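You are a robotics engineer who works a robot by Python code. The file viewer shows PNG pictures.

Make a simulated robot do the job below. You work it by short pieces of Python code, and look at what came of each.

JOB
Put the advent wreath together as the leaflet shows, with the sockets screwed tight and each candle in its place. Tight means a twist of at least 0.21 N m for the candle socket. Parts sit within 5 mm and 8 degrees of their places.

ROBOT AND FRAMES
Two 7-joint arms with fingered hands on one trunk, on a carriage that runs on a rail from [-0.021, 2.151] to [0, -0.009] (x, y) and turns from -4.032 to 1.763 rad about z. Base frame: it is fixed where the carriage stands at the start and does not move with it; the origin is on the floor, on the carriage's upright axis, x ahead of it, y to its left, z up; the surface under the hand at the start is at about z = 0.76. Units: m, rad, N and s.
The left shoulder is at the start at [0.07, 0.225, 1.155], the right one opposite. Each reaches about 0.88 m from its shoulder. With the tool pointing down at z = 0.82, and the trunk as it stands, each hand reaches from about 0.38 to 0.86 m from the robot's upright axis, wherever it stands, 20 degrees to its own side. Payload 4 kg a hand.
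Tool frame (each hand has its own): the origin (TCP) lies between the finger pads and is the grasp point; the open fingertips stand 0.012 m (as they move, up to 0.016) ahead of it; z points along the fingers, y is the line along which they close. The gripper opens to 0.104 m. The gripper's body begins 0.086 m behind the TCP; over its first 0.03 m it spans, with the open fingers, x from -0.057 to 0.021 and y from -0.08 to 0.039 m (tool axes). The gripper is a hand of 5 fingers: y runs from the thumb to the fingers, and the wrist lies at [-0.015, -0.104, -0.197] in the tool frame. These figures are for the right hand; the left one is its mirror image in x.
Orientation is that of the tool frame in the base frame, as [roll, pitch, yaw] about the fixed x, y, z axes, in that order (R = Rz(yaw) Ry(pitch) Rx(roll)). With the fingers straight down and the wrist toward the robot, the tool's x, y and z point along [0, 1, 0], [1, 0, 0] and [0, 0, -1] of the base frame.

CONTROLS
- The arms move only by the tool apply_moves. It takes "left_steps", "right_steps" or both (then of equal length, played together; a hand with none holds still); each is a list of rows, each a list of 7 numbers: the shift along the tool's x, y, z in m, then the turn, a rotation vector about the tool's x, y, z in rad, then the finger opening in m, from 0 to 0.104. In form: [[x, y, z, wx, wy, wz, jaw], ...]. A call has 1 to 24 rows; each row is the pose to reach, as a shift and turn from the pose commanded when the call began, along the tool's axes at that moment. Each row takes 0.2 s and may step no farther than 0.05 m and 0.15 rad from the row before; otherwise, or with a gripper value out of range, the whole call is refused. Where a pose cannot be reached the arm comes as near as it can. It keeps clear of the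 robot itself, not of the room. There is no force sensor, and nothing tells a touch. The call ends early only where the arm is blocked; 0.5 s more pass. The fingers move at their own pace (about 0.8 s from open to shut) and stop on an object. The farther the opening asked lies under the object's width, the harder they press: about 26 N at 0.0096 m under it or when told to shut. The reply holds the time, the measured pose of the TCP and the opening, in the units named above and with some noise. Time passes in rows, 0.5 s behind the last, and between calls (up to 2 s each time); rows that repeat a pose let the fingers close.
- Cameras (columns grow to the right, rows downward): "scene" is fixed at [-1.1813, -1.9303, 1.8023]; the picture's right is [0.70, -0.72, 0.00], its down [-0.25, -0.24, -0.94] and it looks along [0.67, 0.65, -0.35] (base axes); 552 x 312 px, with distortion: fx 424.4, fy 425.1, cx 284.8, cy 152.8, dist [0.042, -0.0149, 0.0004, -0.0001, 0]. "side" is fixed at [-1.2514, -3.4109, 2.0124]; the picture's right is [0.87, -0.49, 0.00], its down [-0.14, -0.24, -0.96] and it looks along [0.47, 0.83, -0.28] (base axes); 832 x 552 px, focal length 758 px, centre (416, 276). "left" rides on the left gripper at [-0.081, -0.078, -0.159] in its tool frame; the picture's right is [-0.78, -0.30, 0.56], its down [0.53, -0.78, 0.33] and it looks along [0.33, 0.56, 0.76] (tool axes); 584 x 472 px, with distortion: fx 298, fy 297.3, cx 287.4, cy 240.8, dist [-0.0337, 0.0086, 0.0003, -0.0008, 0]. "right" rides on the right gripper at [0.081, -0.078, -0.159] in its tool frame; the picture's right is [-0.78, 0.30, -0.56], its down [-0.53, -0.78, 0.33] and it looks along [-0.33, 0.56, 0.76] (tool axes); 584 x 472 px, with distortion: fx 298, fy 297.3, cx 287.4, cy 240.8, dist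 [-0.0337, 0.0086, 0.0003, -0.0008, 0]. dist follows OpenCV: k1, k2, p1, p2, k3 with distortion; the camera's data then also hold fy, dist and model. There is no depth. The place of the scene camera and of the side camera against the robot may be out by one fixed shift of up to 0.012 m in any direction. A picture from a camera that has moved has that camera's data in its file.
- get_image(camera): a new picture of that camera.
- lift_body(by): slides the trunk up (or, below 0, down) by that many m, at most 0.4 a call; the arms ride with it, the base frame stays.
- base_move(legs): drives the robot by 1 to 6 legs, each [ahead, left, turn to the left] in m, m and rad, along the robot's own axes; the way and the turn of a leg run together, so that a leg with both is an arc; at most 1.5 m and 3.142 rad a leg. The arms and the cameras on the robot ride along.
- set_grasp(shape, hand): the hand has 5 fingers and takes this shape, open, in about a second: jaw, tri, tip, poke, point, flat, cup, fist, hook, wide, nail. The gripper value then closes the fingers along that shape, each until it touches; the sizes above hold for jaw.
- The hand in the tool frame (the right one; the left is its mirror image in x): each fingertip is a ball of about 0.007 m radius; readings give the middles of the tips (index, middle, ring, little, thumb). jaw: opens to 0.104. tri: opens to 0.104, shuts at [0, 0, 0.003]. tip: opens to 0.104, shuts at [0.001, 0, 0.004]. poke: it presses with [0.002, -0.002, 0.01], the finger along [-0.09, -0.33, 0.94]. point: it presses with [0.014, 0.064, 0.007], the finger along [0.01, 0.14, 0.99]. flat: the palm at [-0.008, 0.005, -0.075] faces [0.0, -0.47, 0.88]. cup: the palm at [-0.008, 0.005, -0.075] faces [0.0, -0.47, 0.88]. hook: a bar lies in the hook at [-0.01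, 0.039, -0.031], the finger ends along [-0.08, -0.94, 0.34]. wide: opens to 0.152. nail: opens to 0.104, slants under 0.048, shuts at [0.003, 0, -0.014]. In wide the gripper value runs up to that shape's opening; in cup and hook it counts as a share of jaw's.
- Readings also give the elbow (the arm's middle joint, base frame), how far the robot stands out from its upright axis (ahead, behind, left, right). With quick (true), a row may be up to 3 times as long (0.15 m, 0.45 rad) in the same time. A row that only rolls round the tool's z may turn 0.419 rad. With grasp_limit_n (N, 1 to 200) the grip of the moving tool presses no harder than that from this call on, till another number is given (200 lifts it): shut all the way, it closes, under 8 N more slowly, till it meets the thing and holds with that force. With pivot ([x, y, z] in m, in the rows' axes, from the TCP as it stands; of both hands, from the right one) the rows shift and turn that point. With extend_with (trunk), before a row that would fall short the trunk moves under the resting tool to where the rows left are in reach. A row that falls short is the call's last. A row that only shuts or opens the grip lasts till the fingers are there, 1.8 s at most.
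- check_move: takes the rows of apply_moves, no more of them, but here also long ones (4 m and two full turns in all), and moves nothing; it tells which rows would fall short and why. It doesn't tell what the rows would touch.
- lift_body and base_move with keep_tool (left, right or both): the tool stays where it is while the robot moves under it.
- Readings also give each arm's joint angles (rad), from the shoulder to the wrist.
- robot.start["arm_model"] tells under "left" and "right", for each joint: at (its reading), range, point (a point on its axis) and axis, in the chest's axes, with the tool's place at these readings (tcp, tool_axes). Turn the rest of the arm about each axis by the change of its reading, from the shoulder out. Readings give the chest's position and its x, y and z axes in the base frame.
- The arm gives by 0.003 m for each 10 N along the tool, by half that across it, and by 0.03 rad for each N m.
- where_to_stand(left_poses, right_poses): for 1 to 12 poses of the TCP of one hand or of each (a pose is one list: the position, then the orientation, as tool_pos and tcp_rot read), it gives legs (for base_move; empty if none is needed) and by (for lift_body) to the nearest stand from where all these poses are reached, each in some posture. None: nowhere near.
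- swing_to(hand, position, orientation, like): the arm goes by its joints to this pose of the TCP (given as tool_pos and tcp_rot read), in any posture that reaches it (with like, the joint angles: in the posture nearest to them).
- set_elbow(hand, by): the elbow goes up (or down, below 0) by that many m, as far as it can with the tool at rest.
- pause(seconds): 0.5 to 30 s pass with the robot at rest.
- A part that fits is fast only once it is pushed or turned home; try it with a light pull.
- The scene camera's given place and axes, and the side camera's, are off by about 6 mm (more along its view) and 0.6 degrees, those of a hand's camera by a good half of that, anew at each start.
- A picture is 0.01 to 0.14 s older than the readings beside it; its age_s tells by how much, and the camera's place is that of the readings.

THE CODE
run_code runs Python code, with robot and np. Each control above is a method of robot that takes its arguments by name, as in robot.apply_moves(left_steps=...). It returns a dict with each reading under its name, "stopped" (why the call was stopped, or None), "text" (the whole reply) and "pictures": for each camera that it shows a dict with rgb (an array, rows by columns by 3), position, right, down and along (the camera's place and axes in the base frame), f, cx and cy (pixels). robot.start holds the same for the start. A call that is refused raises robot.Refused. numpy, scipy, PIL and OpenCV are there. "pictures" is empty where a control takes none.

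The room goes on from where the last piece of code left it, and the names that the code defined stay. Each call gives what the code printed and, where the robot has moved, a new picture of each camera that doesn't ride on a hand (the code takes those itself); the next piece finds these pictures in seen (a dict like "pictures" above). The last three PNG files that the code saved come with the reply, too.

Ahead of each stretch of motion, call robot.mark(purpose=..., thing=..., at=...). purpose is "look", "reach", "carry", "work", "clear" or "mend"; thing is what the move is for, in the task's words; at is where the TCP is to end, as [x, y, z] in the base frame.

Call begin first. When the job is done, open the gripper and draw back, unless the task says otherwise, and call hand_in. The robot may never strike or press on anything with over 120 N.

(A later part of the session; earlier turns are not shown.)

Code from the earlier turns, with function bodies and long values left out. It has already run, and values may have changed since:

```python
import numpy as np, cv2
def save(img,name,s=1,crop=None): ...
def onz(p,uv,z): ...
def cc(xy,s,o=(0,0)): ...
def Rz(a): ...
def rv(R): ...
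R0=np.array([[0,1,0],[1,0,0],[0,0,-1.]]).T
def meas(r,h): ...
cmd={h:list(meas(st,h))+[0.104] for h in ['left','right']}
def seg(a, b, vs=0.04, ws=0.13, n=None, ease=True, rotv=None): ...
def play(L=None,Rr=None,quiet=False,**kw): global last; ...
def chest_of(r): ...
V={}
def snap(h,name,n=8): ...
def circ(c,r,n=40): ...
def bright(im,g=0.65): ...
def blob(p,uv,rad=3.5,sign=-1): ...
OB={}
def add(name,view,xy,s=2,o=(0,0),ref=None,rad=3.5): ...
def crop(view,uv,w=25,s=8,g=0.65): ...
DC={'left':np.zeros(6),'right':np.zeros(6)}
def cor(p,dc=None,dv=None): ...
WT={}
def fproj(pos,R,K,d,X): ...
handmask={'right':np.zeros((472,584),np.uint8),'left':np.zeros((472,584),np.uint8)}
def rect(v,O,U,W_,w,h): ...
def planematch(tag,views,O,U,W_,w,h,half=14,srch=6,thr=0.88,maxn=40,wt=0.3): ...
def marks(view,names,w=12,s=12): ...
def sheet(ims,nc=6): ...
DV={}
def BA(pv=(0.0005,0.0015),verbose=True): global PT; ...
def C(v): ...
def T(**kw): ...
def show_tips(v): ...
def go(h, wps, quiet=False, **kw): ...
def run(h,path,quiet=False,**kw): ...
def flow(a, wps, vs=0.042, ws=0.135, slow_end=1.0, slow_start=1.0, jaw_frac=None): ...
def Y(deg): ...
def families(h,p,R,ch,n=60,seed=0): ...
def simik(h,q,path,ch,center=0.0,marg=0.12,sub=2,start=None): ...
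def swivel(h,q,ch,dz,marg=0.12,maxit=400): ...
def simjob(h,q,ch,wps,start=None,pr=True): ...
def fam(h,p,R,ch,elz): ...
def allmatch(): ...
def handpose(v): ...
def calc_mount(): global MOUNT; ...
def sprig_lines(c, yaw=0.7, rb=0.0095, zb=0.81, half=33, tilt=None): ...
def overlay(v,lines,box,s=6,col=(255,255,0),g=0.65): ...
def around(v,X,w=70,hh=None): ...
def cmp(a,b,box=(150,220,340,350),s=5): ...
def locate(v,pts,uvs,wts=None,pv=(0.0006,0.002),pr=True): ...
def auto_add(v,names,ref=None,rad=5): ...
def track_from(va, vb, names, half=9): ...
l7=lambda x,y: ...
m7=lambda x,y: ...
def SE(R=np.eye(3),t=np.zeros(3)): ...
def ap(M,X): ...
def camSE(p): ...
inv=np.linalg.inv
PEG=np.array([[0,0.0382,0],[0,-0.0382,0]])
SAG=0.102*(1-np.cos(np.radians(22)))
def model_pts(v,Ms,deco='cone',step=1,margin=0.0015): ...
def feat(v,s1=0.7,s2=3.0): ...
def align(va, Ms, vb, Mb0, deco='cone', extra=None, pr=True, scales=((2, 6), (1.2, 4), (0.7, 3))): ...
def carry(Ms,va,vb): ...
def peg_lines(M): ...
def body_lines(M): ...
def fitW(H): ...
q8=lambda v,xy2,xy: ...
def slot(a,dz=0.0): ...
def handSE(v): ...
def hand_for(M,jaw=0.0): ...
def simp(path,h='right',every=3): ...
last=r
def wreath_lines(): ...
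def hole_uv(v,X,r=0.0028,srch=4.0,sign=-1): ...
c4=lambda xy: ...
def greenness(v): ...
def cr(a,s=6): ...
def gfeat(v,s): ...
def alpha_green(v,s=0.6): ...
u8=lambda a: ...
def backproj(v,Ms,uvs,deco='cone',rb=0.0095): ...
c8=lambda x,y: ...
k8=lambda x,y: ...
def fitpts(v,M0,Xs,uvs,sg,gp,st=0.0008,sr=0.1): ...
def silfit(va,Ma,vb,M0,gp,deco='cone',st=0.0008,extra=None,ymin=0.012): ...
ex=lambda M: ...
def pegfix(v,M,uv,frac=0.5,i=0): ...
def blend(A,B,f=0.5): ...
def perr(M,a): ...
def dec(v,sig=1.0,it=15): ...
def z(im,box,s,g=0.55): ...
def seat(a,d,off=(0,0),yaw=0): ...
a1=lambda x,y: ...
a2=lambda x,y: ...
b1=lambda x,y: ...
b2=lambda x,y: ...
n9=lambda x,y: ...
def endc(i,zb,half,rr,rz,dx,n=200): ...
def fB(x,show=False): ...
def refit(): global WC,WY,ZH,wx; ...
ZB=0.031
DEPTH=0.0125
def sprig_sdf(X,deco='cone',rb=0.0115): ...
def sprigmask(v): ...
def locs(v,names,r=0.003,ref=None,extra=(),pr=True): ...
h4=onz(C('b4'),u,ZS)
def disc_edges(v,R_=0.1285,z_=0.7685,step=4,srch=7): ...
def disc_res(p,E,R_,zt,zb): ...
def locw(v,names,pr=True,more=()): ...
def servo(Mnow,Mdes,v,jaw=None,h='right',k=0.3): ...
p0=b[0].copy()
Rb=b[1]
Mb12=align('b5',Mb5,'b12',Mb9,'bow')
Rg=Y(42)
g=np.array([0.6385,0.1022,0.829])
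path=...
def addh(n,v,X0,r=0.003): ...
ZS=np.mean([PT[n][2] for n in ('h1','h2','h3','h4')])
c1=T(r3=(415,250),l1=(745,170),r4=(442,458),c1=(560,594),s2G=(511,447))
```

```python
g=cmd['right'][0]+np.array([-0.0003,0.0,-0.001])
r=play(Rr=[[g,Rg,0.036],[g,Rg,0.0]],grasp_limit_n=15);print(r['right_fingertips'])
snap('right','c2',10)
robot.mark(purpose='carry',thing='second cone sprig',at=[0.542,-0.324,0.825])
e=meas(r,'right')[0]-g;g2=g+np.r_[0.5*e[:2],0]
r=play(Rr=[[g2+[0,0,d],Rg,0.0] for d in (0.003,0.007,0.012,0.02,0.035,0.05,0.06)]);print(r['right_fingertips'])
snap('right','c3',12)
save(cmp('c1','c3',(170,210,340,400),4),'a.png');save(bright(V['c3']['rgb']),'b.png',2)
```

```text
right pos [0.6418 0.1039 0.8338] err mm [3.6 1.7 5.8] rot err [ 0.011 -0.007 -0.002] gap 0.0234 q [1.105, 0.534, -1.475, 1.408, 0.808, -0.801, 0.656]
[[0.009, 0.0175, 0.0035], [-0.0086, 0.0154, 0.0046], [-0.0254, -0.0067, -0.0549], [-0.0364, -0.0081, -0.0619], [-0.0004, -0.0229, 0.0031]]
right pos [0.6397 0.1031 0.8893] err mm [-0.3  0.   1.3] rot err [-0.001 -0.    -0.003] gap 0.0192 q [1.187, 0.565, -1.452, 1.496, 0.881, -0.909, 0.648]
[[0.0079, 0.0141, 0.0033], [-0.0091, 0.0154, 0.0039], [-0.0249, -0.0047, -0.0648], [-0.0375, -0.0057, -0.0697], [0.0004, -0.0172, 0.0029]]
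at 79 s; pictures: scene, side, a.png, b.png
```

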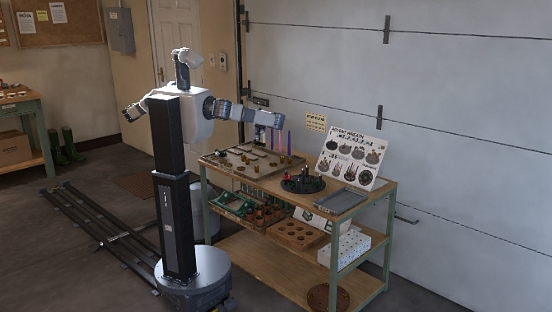

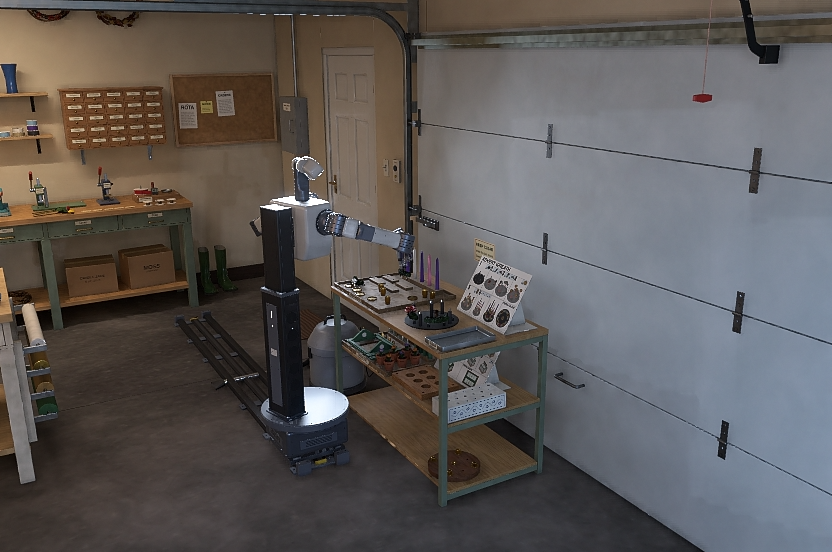

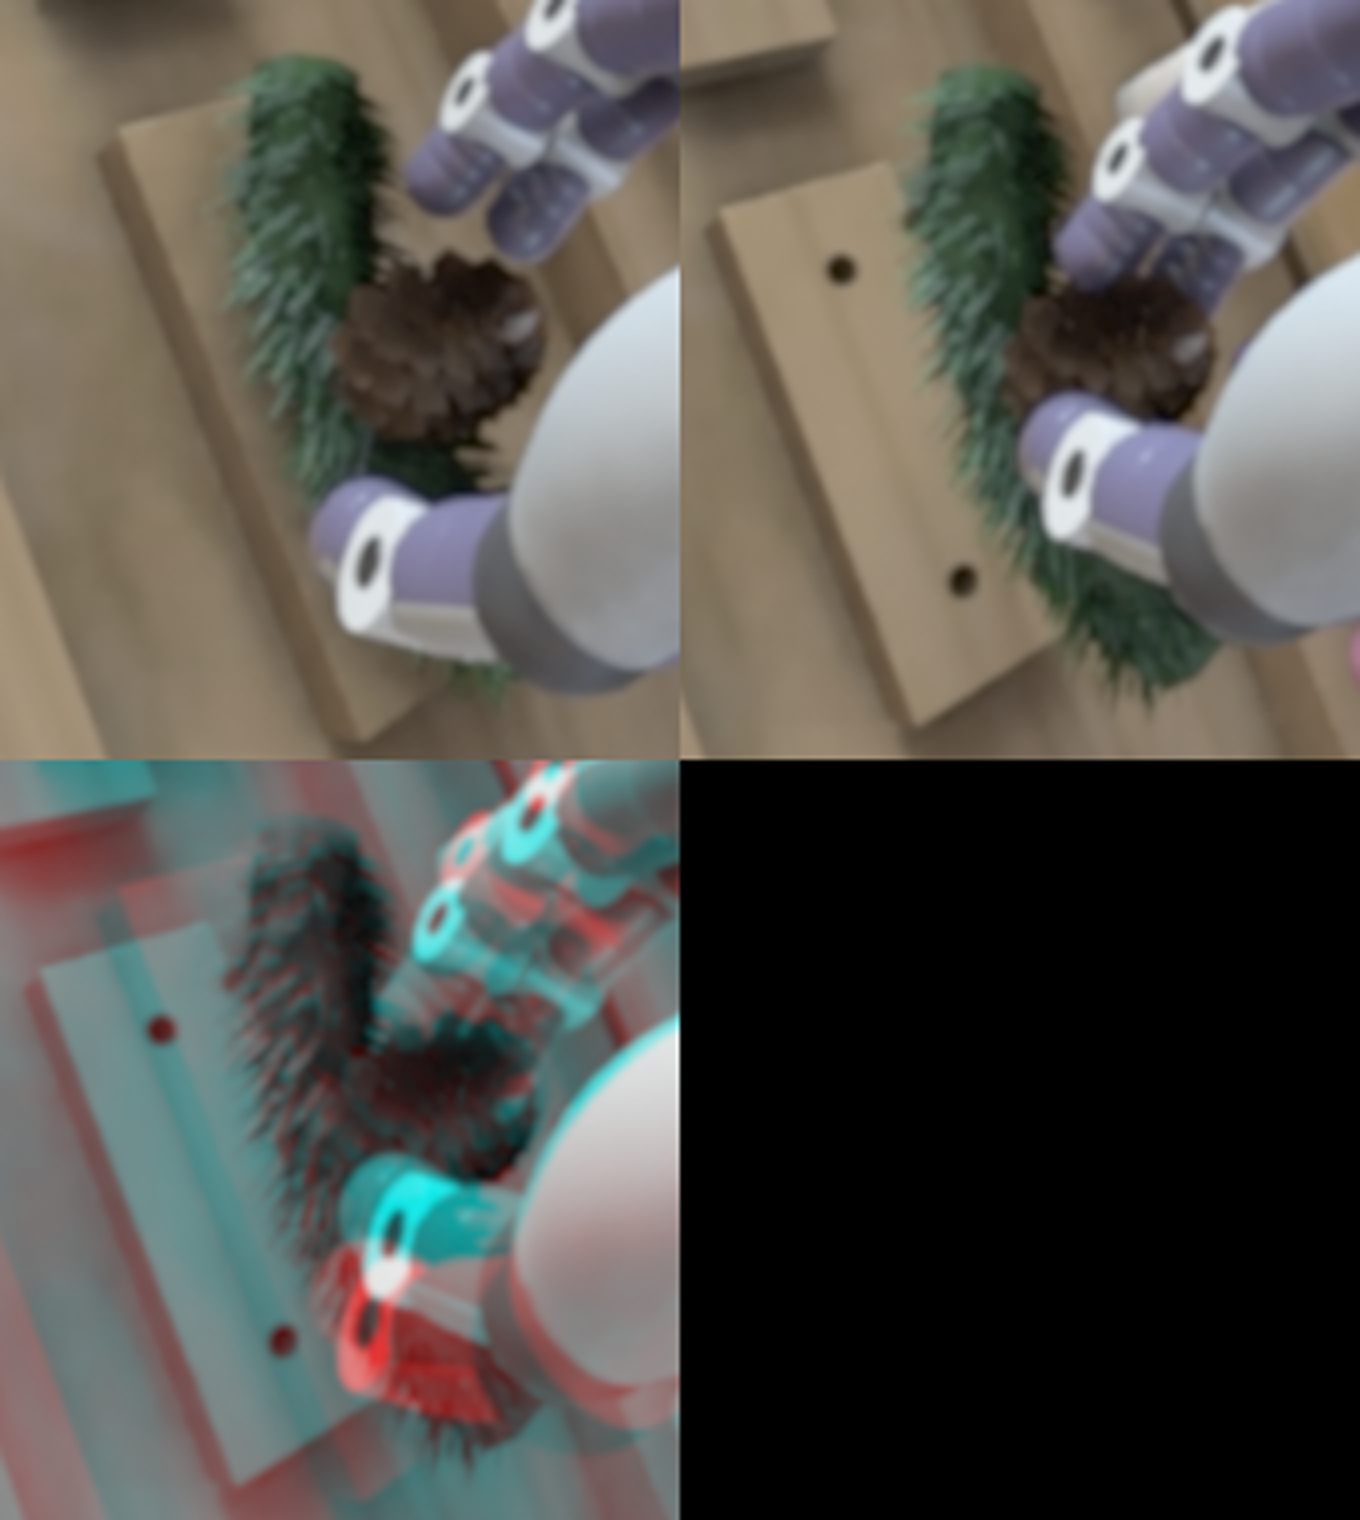

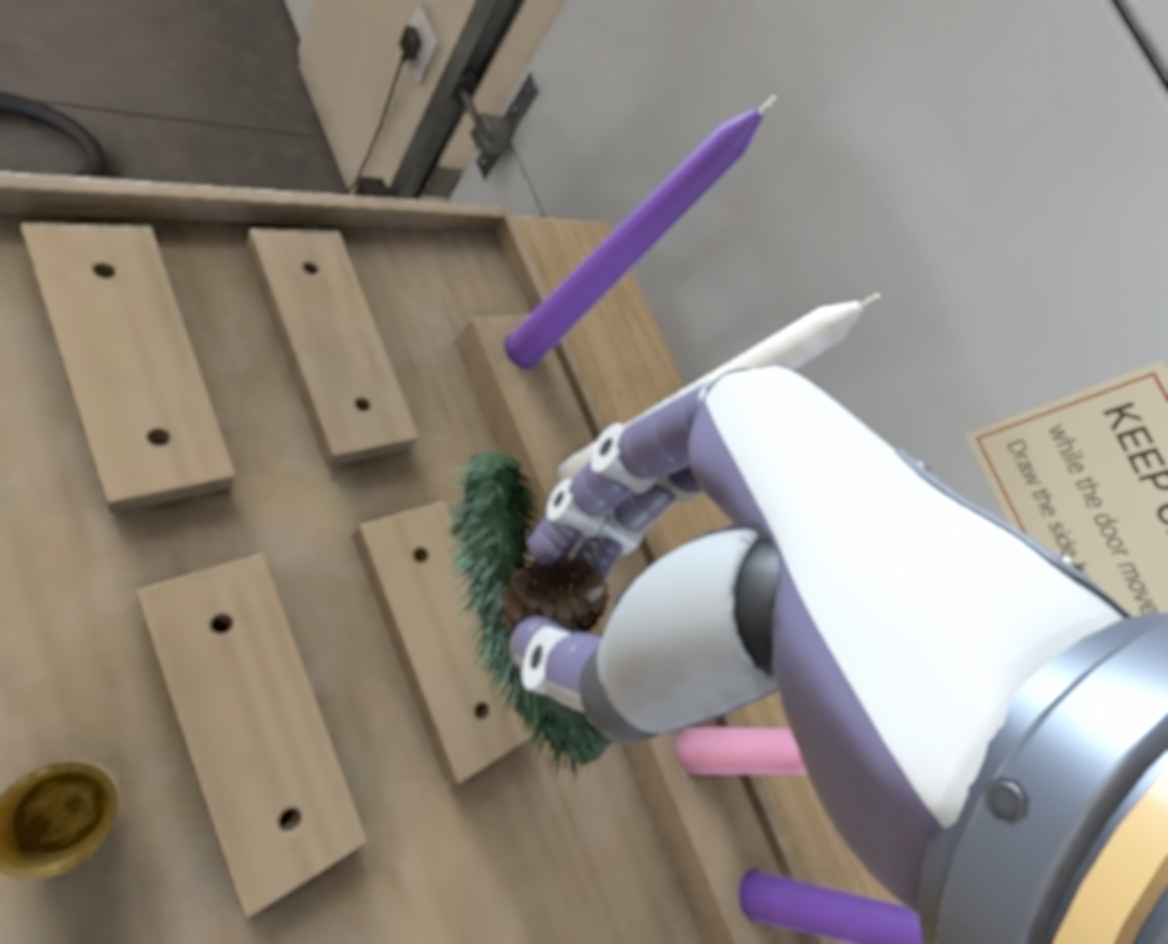

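```python
SH=['h1','h2','h3','h4','h5','h6']
for v in ['c1','c2','c3']: locs(v,SH,pr=(v=='c3'))
hs=[]
for X0 in ([0.6465,0.1405,ZS],[0.647,0.064,ZS]):
    u,s_=hole_uv('c3',np.array(X0),r=0.003);hs.append(onz(C('c3'),u,ZS))
PT['h7'],PT['h8']=hs;print(hs,np.linalg.norm(hs[0]-hs[1]))
d=hs[0]-hs[1];ya=np.arctan2(-d[0],d[1]);Mc1=SE(Rz(ya),(hs[0]+hs[1])/2-[0,0,DEPTH])
Mc2=align('c1',Mc1,'c2',Mc1);print((ap(Mc2,PEG)-ap(Mc1,PEG))*1000)
Mc3=align('c1',Mc1,'c3',carry(Mc2,'c2','c3'));print(ap(Mc3,PEG),np.degrees(rv(Mc3[:3,:3])))
Mc3b=align('c2',Mc2,'c3',carry(Mc2,'c2','c3'));print(ap(Mc3b,PEG),np.degrees(rv(Mc3b[:3,:3])))
save(np.hstack([overlay(v,peg_lines(M)+body_lines(M)+[ap(M,circ([-SAG,0,0.063],0.014))],(200,210,330,400),6) for v,M in (('c1',Mc1),('c3',Mc3b))]),'a.png')
```

```text
c3 dv [ 0.31 -0.02 -0.76  0.16  0.02  0.75] res [[-0.05, 0.07], [-0.11, -0.08], [-0.06, -0.04], [0.26, 0.02], [0.05, 0.03], [0.0, -0.01]]
[array([0.6465, 0.1406, 0.7832]), array([0.647 , 0.0642, 0.7832])] 0.07636635713260614
align c1 c2 n 5480 ncc 0.78 d mm [ 0.21  0.67 -1.85] deg [0.62 0.22 0.46] peg sd mm [0.25 0.14 0.35 0.3  0.15 0.44]
[[-0.2398  1.0439 -1.4318]
 [ 0.3674  1.0546 -2.2547]]
align c1 c3 n 4927 ncc 0.72 d mm [ 1.03  0.13 -2.94] deg [ 1.5   0.95 -2.23] peg sd mm [0.3  0.16 0.41 0.32 0.17 0.47]
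[[0.647  0.1411 0.821 ]
 [0.645  0.0648 0.819 ]] [ 1.546   1.5745 -1.4257]
align c2 c3 n 5275 ncc 0.64 d mm [ 5.42  1.32 -6.6 ] deg [ 2.67 -1.33  1.54] peg sd mm [0.39 0.2  0.55 0.37 0.22 0.61]
[[0.6501 0.1431 0.8181]
 [0.6532 0.0668 0.8145]] [ 2.7518 -0.7036  2.3338]
at 79 s; pictures: a.png
```

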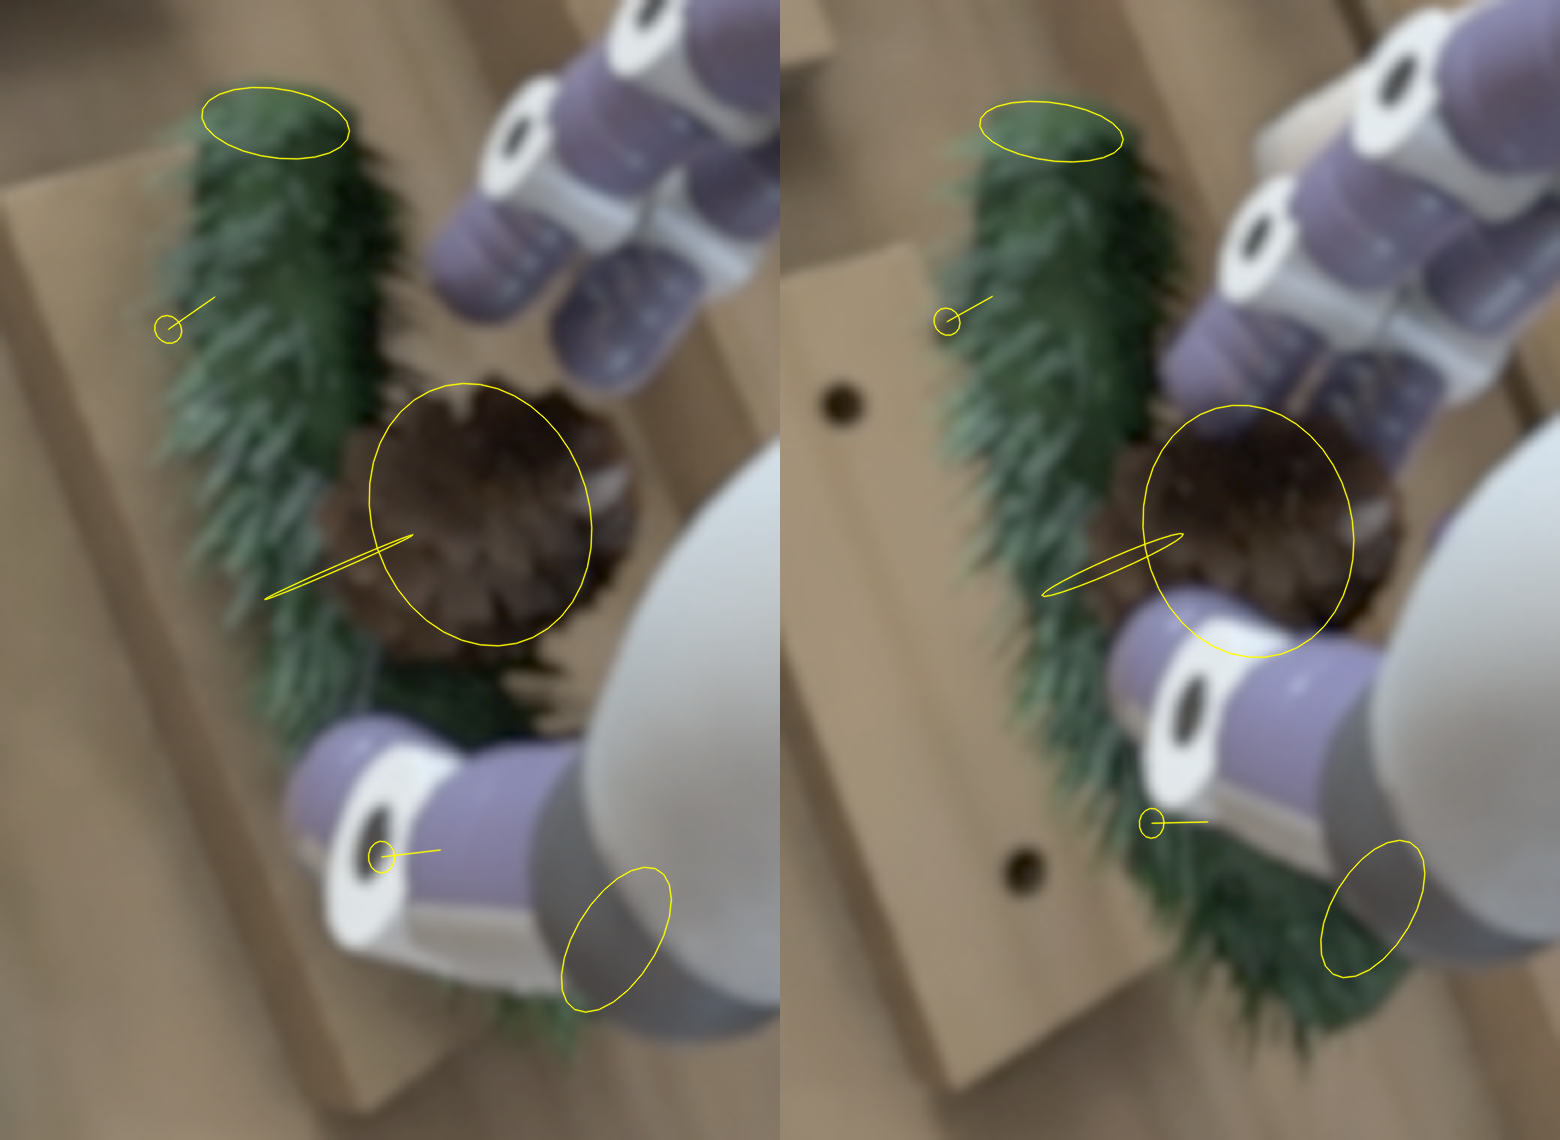

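```python
def sprigmask(v):
    im=cv2.GaussianBlur(V[v]['rgb'],(0,0),1.0).astype(np.float32)+3;R_,G_,B_=im[...,0],im[...,1],im[...,2]
    green=(G_>R_*1.08)&(G_>B_*0.98);brown=(R_>G_*1.1)&(R_>B_*1.15);wood=(R_>B_*1.15)
    dark=im.max(2)<22
    good=(green|brown|wood|dark).astype(np.uint8)
    bad=cv2.morphologyEx(1-good,cv2.MORPH_OPEN,np.ones((5,5),np.uint8))
    bad=bad*cv2.dilate(handmask['right'],np.ones((41,41),np.uint8))*(((B_>R_*1.03)&(im.max(2)>25))|(im.min(2)>70)|(handmask['right']>0))
    bad=cv2.morphologyEx(bad.astype(np.uint8),cv2.MORPH_CLOSE,np.ones((9,9),np.uint8))
    return cv2.dilate(bad,np.ones((9,9),np.uint8))==0
box=(200,210,340,400)
save(np.hstack([z(V[v]['rgb']*sprigmask(v)[...,None].astype(np.uint8)//2+V[v]['rgb']//2,box,4) for v in ('c1','c2','c3')]),'a.png')
Mc2=align('c1',Mc1,'c2',Mc1);print((ap(Mc2,PEG)-ap(Mc1,PEG))*1000)
for va,Ma in (('c1',Mc1),('c2',Mc2)):
  for M0 in (carry(Mc1,'c1','c3'),carry(Mc2,'c2','c3'),Mc3):
    M=align(va,Ma,'c3',M0,scales=((3,8),(2,6),(1.2,4),(0.7,3)));print('   ',ap(M,PEG).ravel(),np.degrees(rv(M[:3,:3])))
```

```text
align c1 c2 n 4571 ncc 0.89 d mm [-0.55  0.47 -0.61] deg [0.24 0.14 0.21] peg sd mm [0.22 0.16 0.35 0.37 0.16 0.5 ]
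[[-0.7794  0.6174 -0.4489]
 [-0.4979  0.6204 -0.7738]]
align c1 c3 n 4057 ncc 0.83 d mm [ 0.83 -0.92 -5.84] deg [ 1.91  0.69 -1.52] peg sd mm [0.35 0.25 0.59 0.58 0.25 0.82]
    [0.6473 0.1411 0.821  0.6458 0.0648 0.8192] [ 1.4041  1.0198 -1.1007]
align c1 c3 n 4057 ncc 0.83 d mm [ 1.96  0.38 -3.97] deg [ 1.7   0.49 -1.69] peg sd mm [0.35 0.25 0.59 0.58 0.26 0.83]
    [0.6473 0.1411 0.8211 0.6457 0.0647 0.8193] [ 1.3741  1.0262 -1.1296]
align c1 c3 n 4057 ncc 0.83 d mm [0.28 0.08 0.05] deg [-0.12 -0.56  0.35] peg sd mm [0.35 0.25 0.57 0.57 0.25 0.81]
    [0.6473 0.1411 0.821  0.6459 0.0648 0.8191] [ 1.4192  1.016  -1.0831]
align c2 c3 n 4440 ncc 0.80 d mm [ 1.51 -0.73 -6.91] deg [ 2.46  0.87 -1.27] peg sd mm [0.25 0.13 0.34 0.29 0.13 0.37]
    [0.6477 0.1416 0.8203 0.6465 0.0653 0.8177] [ 1.951   1.2004 -0.8534]
align c2 c3 n 4440 ncc 0.80 d mm [ 2.7   0.58 -5.12] deg [ 2.27  0.66 -1.41] peg sd mm [0.25 0.13 0.34 0.29 0.13 0.36]
    [0.6477 0.1416 0.8203 0.6465 0.0653 0.8177] [ 1.9514  1.1984 -0.8562]
align c2 c3 n 4441 ncc 0.80 d mm [ 0.93  0.24 -0.94] deg [ 0.4  -0.37  0.59] peg sd mm [0.25 0.13 0.34 0.28 0.13 0.37]
    [0.6477 0.1416 0.8203 0.6466 0.0653 0.8177] [ 1.9511  1.1913 -0.844 ]
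at 79 s; pictures: a.png
```

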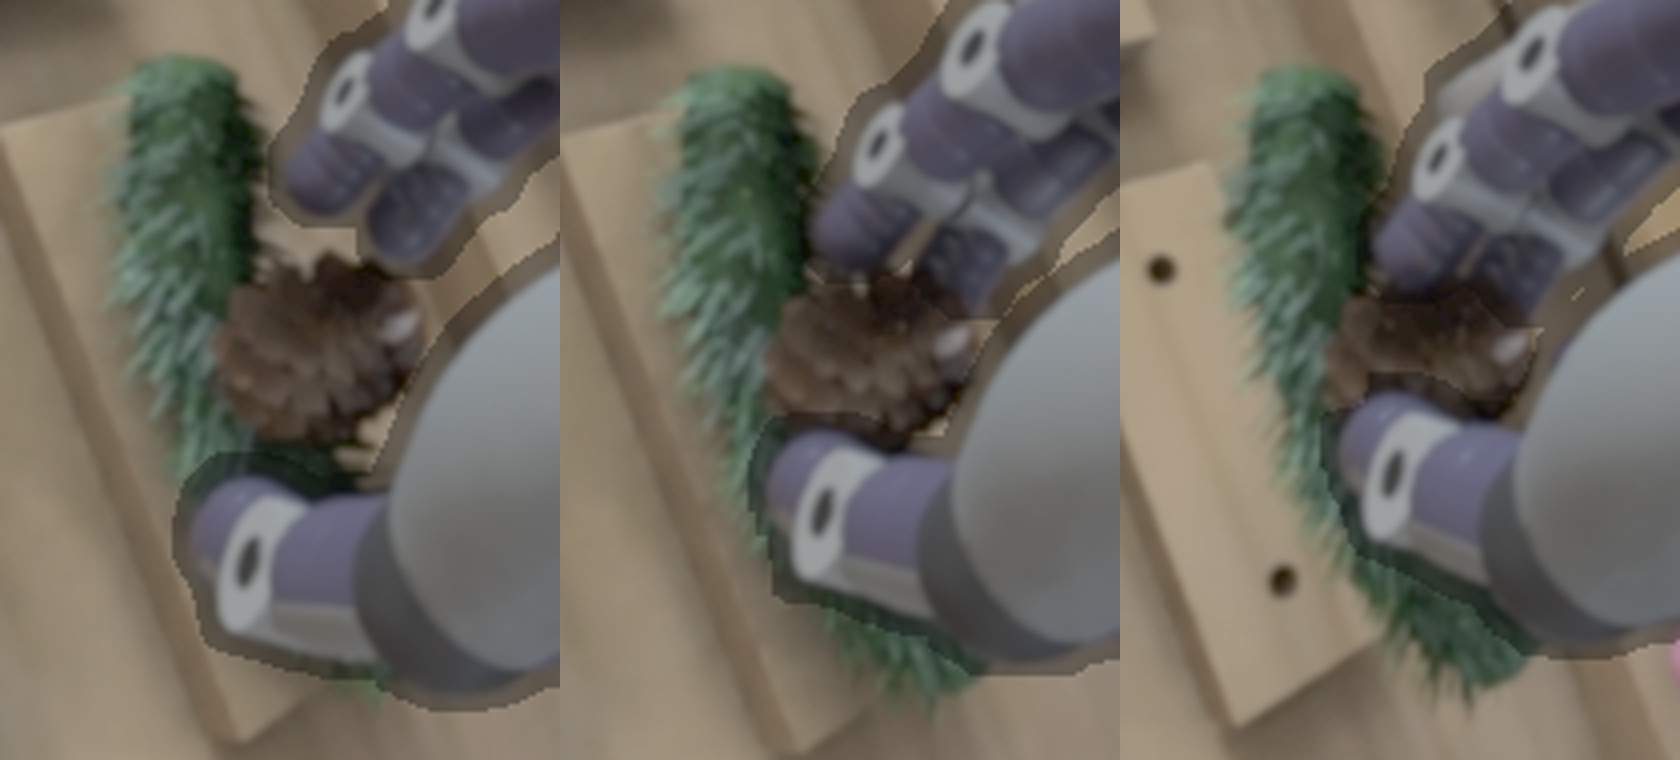

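```python
Mc3=blend(align('c1',Mc1,'c3',Mc3,pr=False),align('c2',Mc2,'c3',Mc3,pr=False),0.6)
last=robot.pause(seconds=1.0);print(last['right_finger_gap'],last['right_fingertips'])
snap('right','c4',10);locs('c4',SH,pr=False)
Mc4=align('c3',Mc3,'c4',carry(Mc3,'c3','c4'))
```

```text
0.0188 [[0.0079, 0.0141, 0.0033], [-0.0091, 0.0154, 0.0039], [-0.0249, -0.0047, -0.0648], [-0.0375, -0.0057, -0.0697], [0.0004, -0.0172, 0.0029]]
align c3 c4 n 4807 ncc 0.98 d mm [ 0.05 -0.04 -0.02] deg [-0.03 -0.08  0.01] peg sd mm [0.07 0.03 0.09 0.07 0.04 0.09]
at 80 s; pictures: scene, side
```

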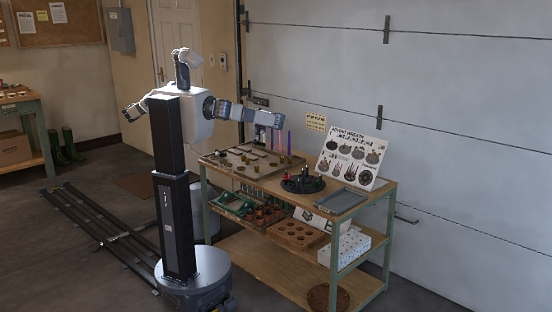

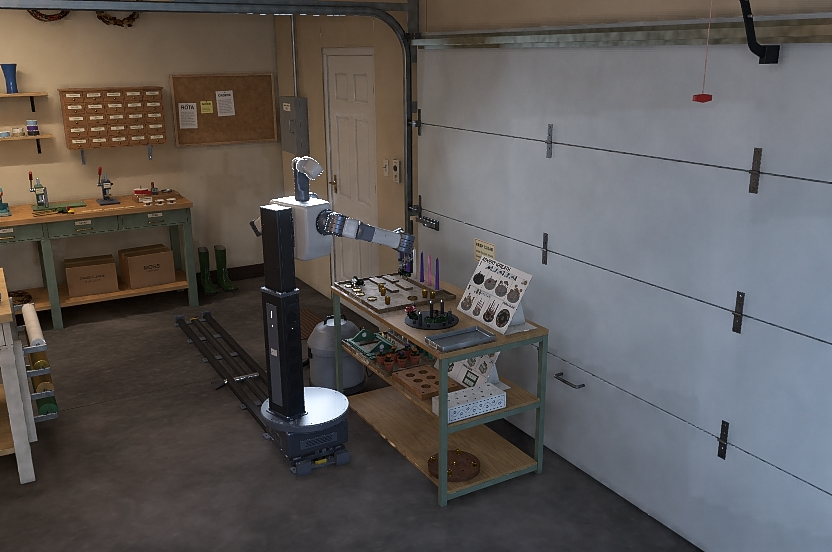

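```python
INH=inv(handSE('c4'))@Mc4;tg=hand_for(slot(90,0.010));print(tg[0],np.degrees(rv(tg[1]@R0.T)))
path=flow(cmd['right'],[[[0.615,0.06,0.92],Y(32),0],[[0.585,-0.14,0.925],Y(-20),0],[np.r_[tg[0][:2]+[0.002,0.01],0.925],tg[1],0],[np.r_[tg[0][:2],0.89],tg[1],0]],ws=0.12)
path+=seg(path[-1],tg,n=3);o=simp(path+[hand_for(slot(90,-0.016))],every=4)
r=run('right',path);print(r['right_fingertips'])
snap('right','c5',12)
save(overlay('c5',wreath_lines()+peg_lines(carry(Mc4,'c4','c5')),(0,0,584,472),3),'a.png')
```

```text
[ 0.5437 -0.3232  0.8596] [ -1.6731   1.4626 -63.8551]
0 [ 1.19  0.6  -1.44  1.56  0.85 -0.95  0.72] [ 0.45 -0.28  1.13] 0.0000 m 0.96
4 [ 1.14  0.84 -1.39  1.91  0.65 -1.27  1.23] [ 0.42 -0.36  1.14] 0.0000 m 0.61
8 [ 1.08  1.02 -1.35  2.05  0.6  -1.51  1.6 ] [ 0.38 -0.41  1.15] 0.0000 m 0.47
12 [ 1.02  1.19 -1.3   2.09  0.67 -1.69  1.9 ] [ 0.35 -0.45  1.17] 0.0000 m 0.32
16 [ 0.94  1.33 -1.29  2.03  0.77 -1.71  2.14] [ 0.31 -0.48  1.18] 0.0000 m 0.30
20 [ 0.87  1.3  -1.34  1.96  0.7  -1.62  2.18] [ 0.31 -0.48  1.17] 0.0002 m 0.38
21 [ 0.84  1.27 -1.37  1.91  0.67 -1.58  2.21] [ 0.32 -0.47  1.16] 0.0000 m 0.43
right pos [ 0.5444 -0.3226  0.8595] err mm [ 0.7  0.6 -0.1] rot err [0.001 0.    0.003] gap 0.0 q [0.873, 1.302, -1.335, 1.962, 0.705, -1.621, 2.173]
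[[0.0086, 0.0042, 0.0034], [-0.0075, 0.0031, 0.0027], [-0.0248, -0.0065, -0.0587], [-0.036, -0.0072, -0.0648], [0.001, -0.002, 0.0028]]
at 84 s; pictures: scene, side, a.png
```

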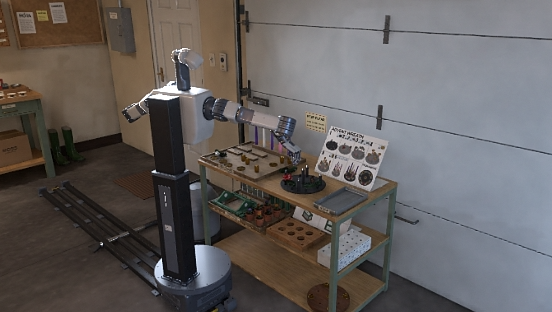

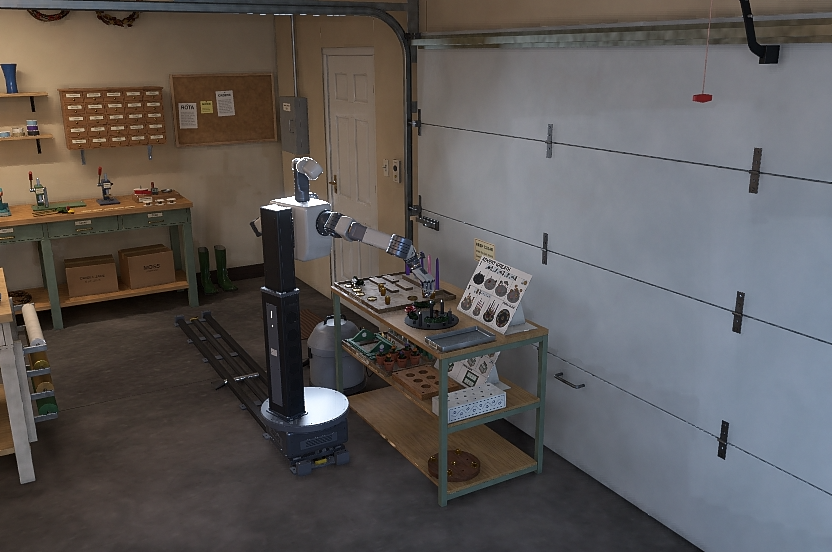

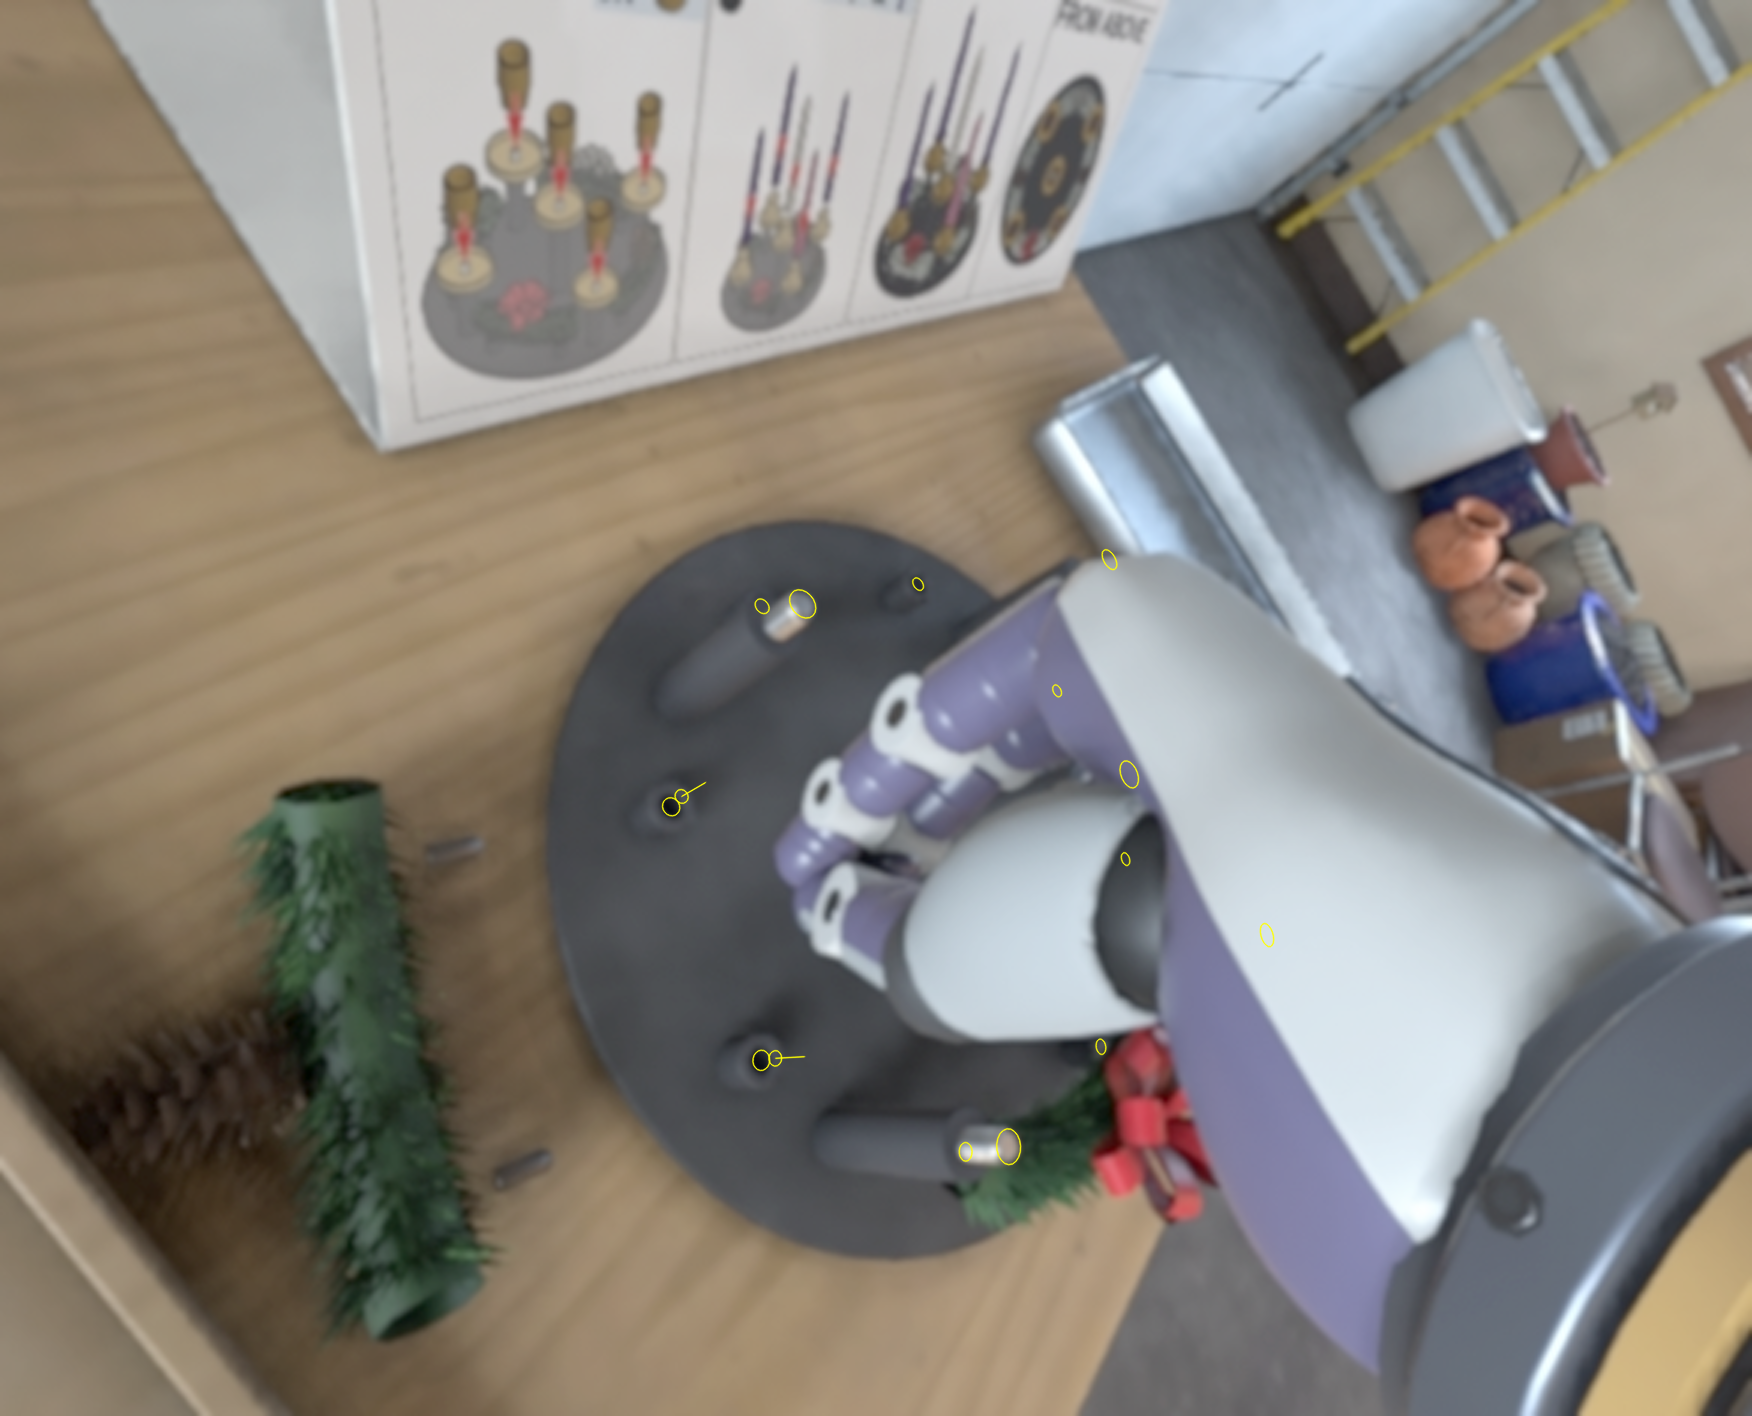

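```python
print(list(V.keys()))
print(PEG,SAG,ZB,INH)
save(bright(V['c5']['rgb']),'a.png',3)
save(bright(seen['side']['rgb']),'b.png',2)
save(bright(seen['scene']['rgb']),'c.png',3)
```

```text
['leaf', 'r0', 'l0', 'r1', 'l1', 'r2', 'l2', 'r3', 'r4', 's2A', 's2B', 's2C', 's2D', 's2E', 's2F', 's2G', 's2H', 's2I', 's2J', 's2K', 's2L', 's2M', 's2N', 's2O', 's2P', 's2Q', 'b1', 'b2', 'b3', 'b4', 'b5', 'b6', 'b7', 'b8', 'b9', 'b10', 'b11', 'b12', 'b13', 'c1', 'c2', 'c3', 'c4', 'c5']
[[ 0.      0.0382  0.    ]
 [ 0.     -0.0382  0.    ]] 0.007427246834187683 0.031 [[-0.6785  0.7337 -0.0363 -0.0049]
 [ 0.7343  0.6788 -0.0059  0.0062]
 [ 0.0203 -0.0307 -0.9993  0.0688]
 [ 0.      0.      0.      1.    ]]
at 84 s; pictures: a.png, b.png, c.png
```

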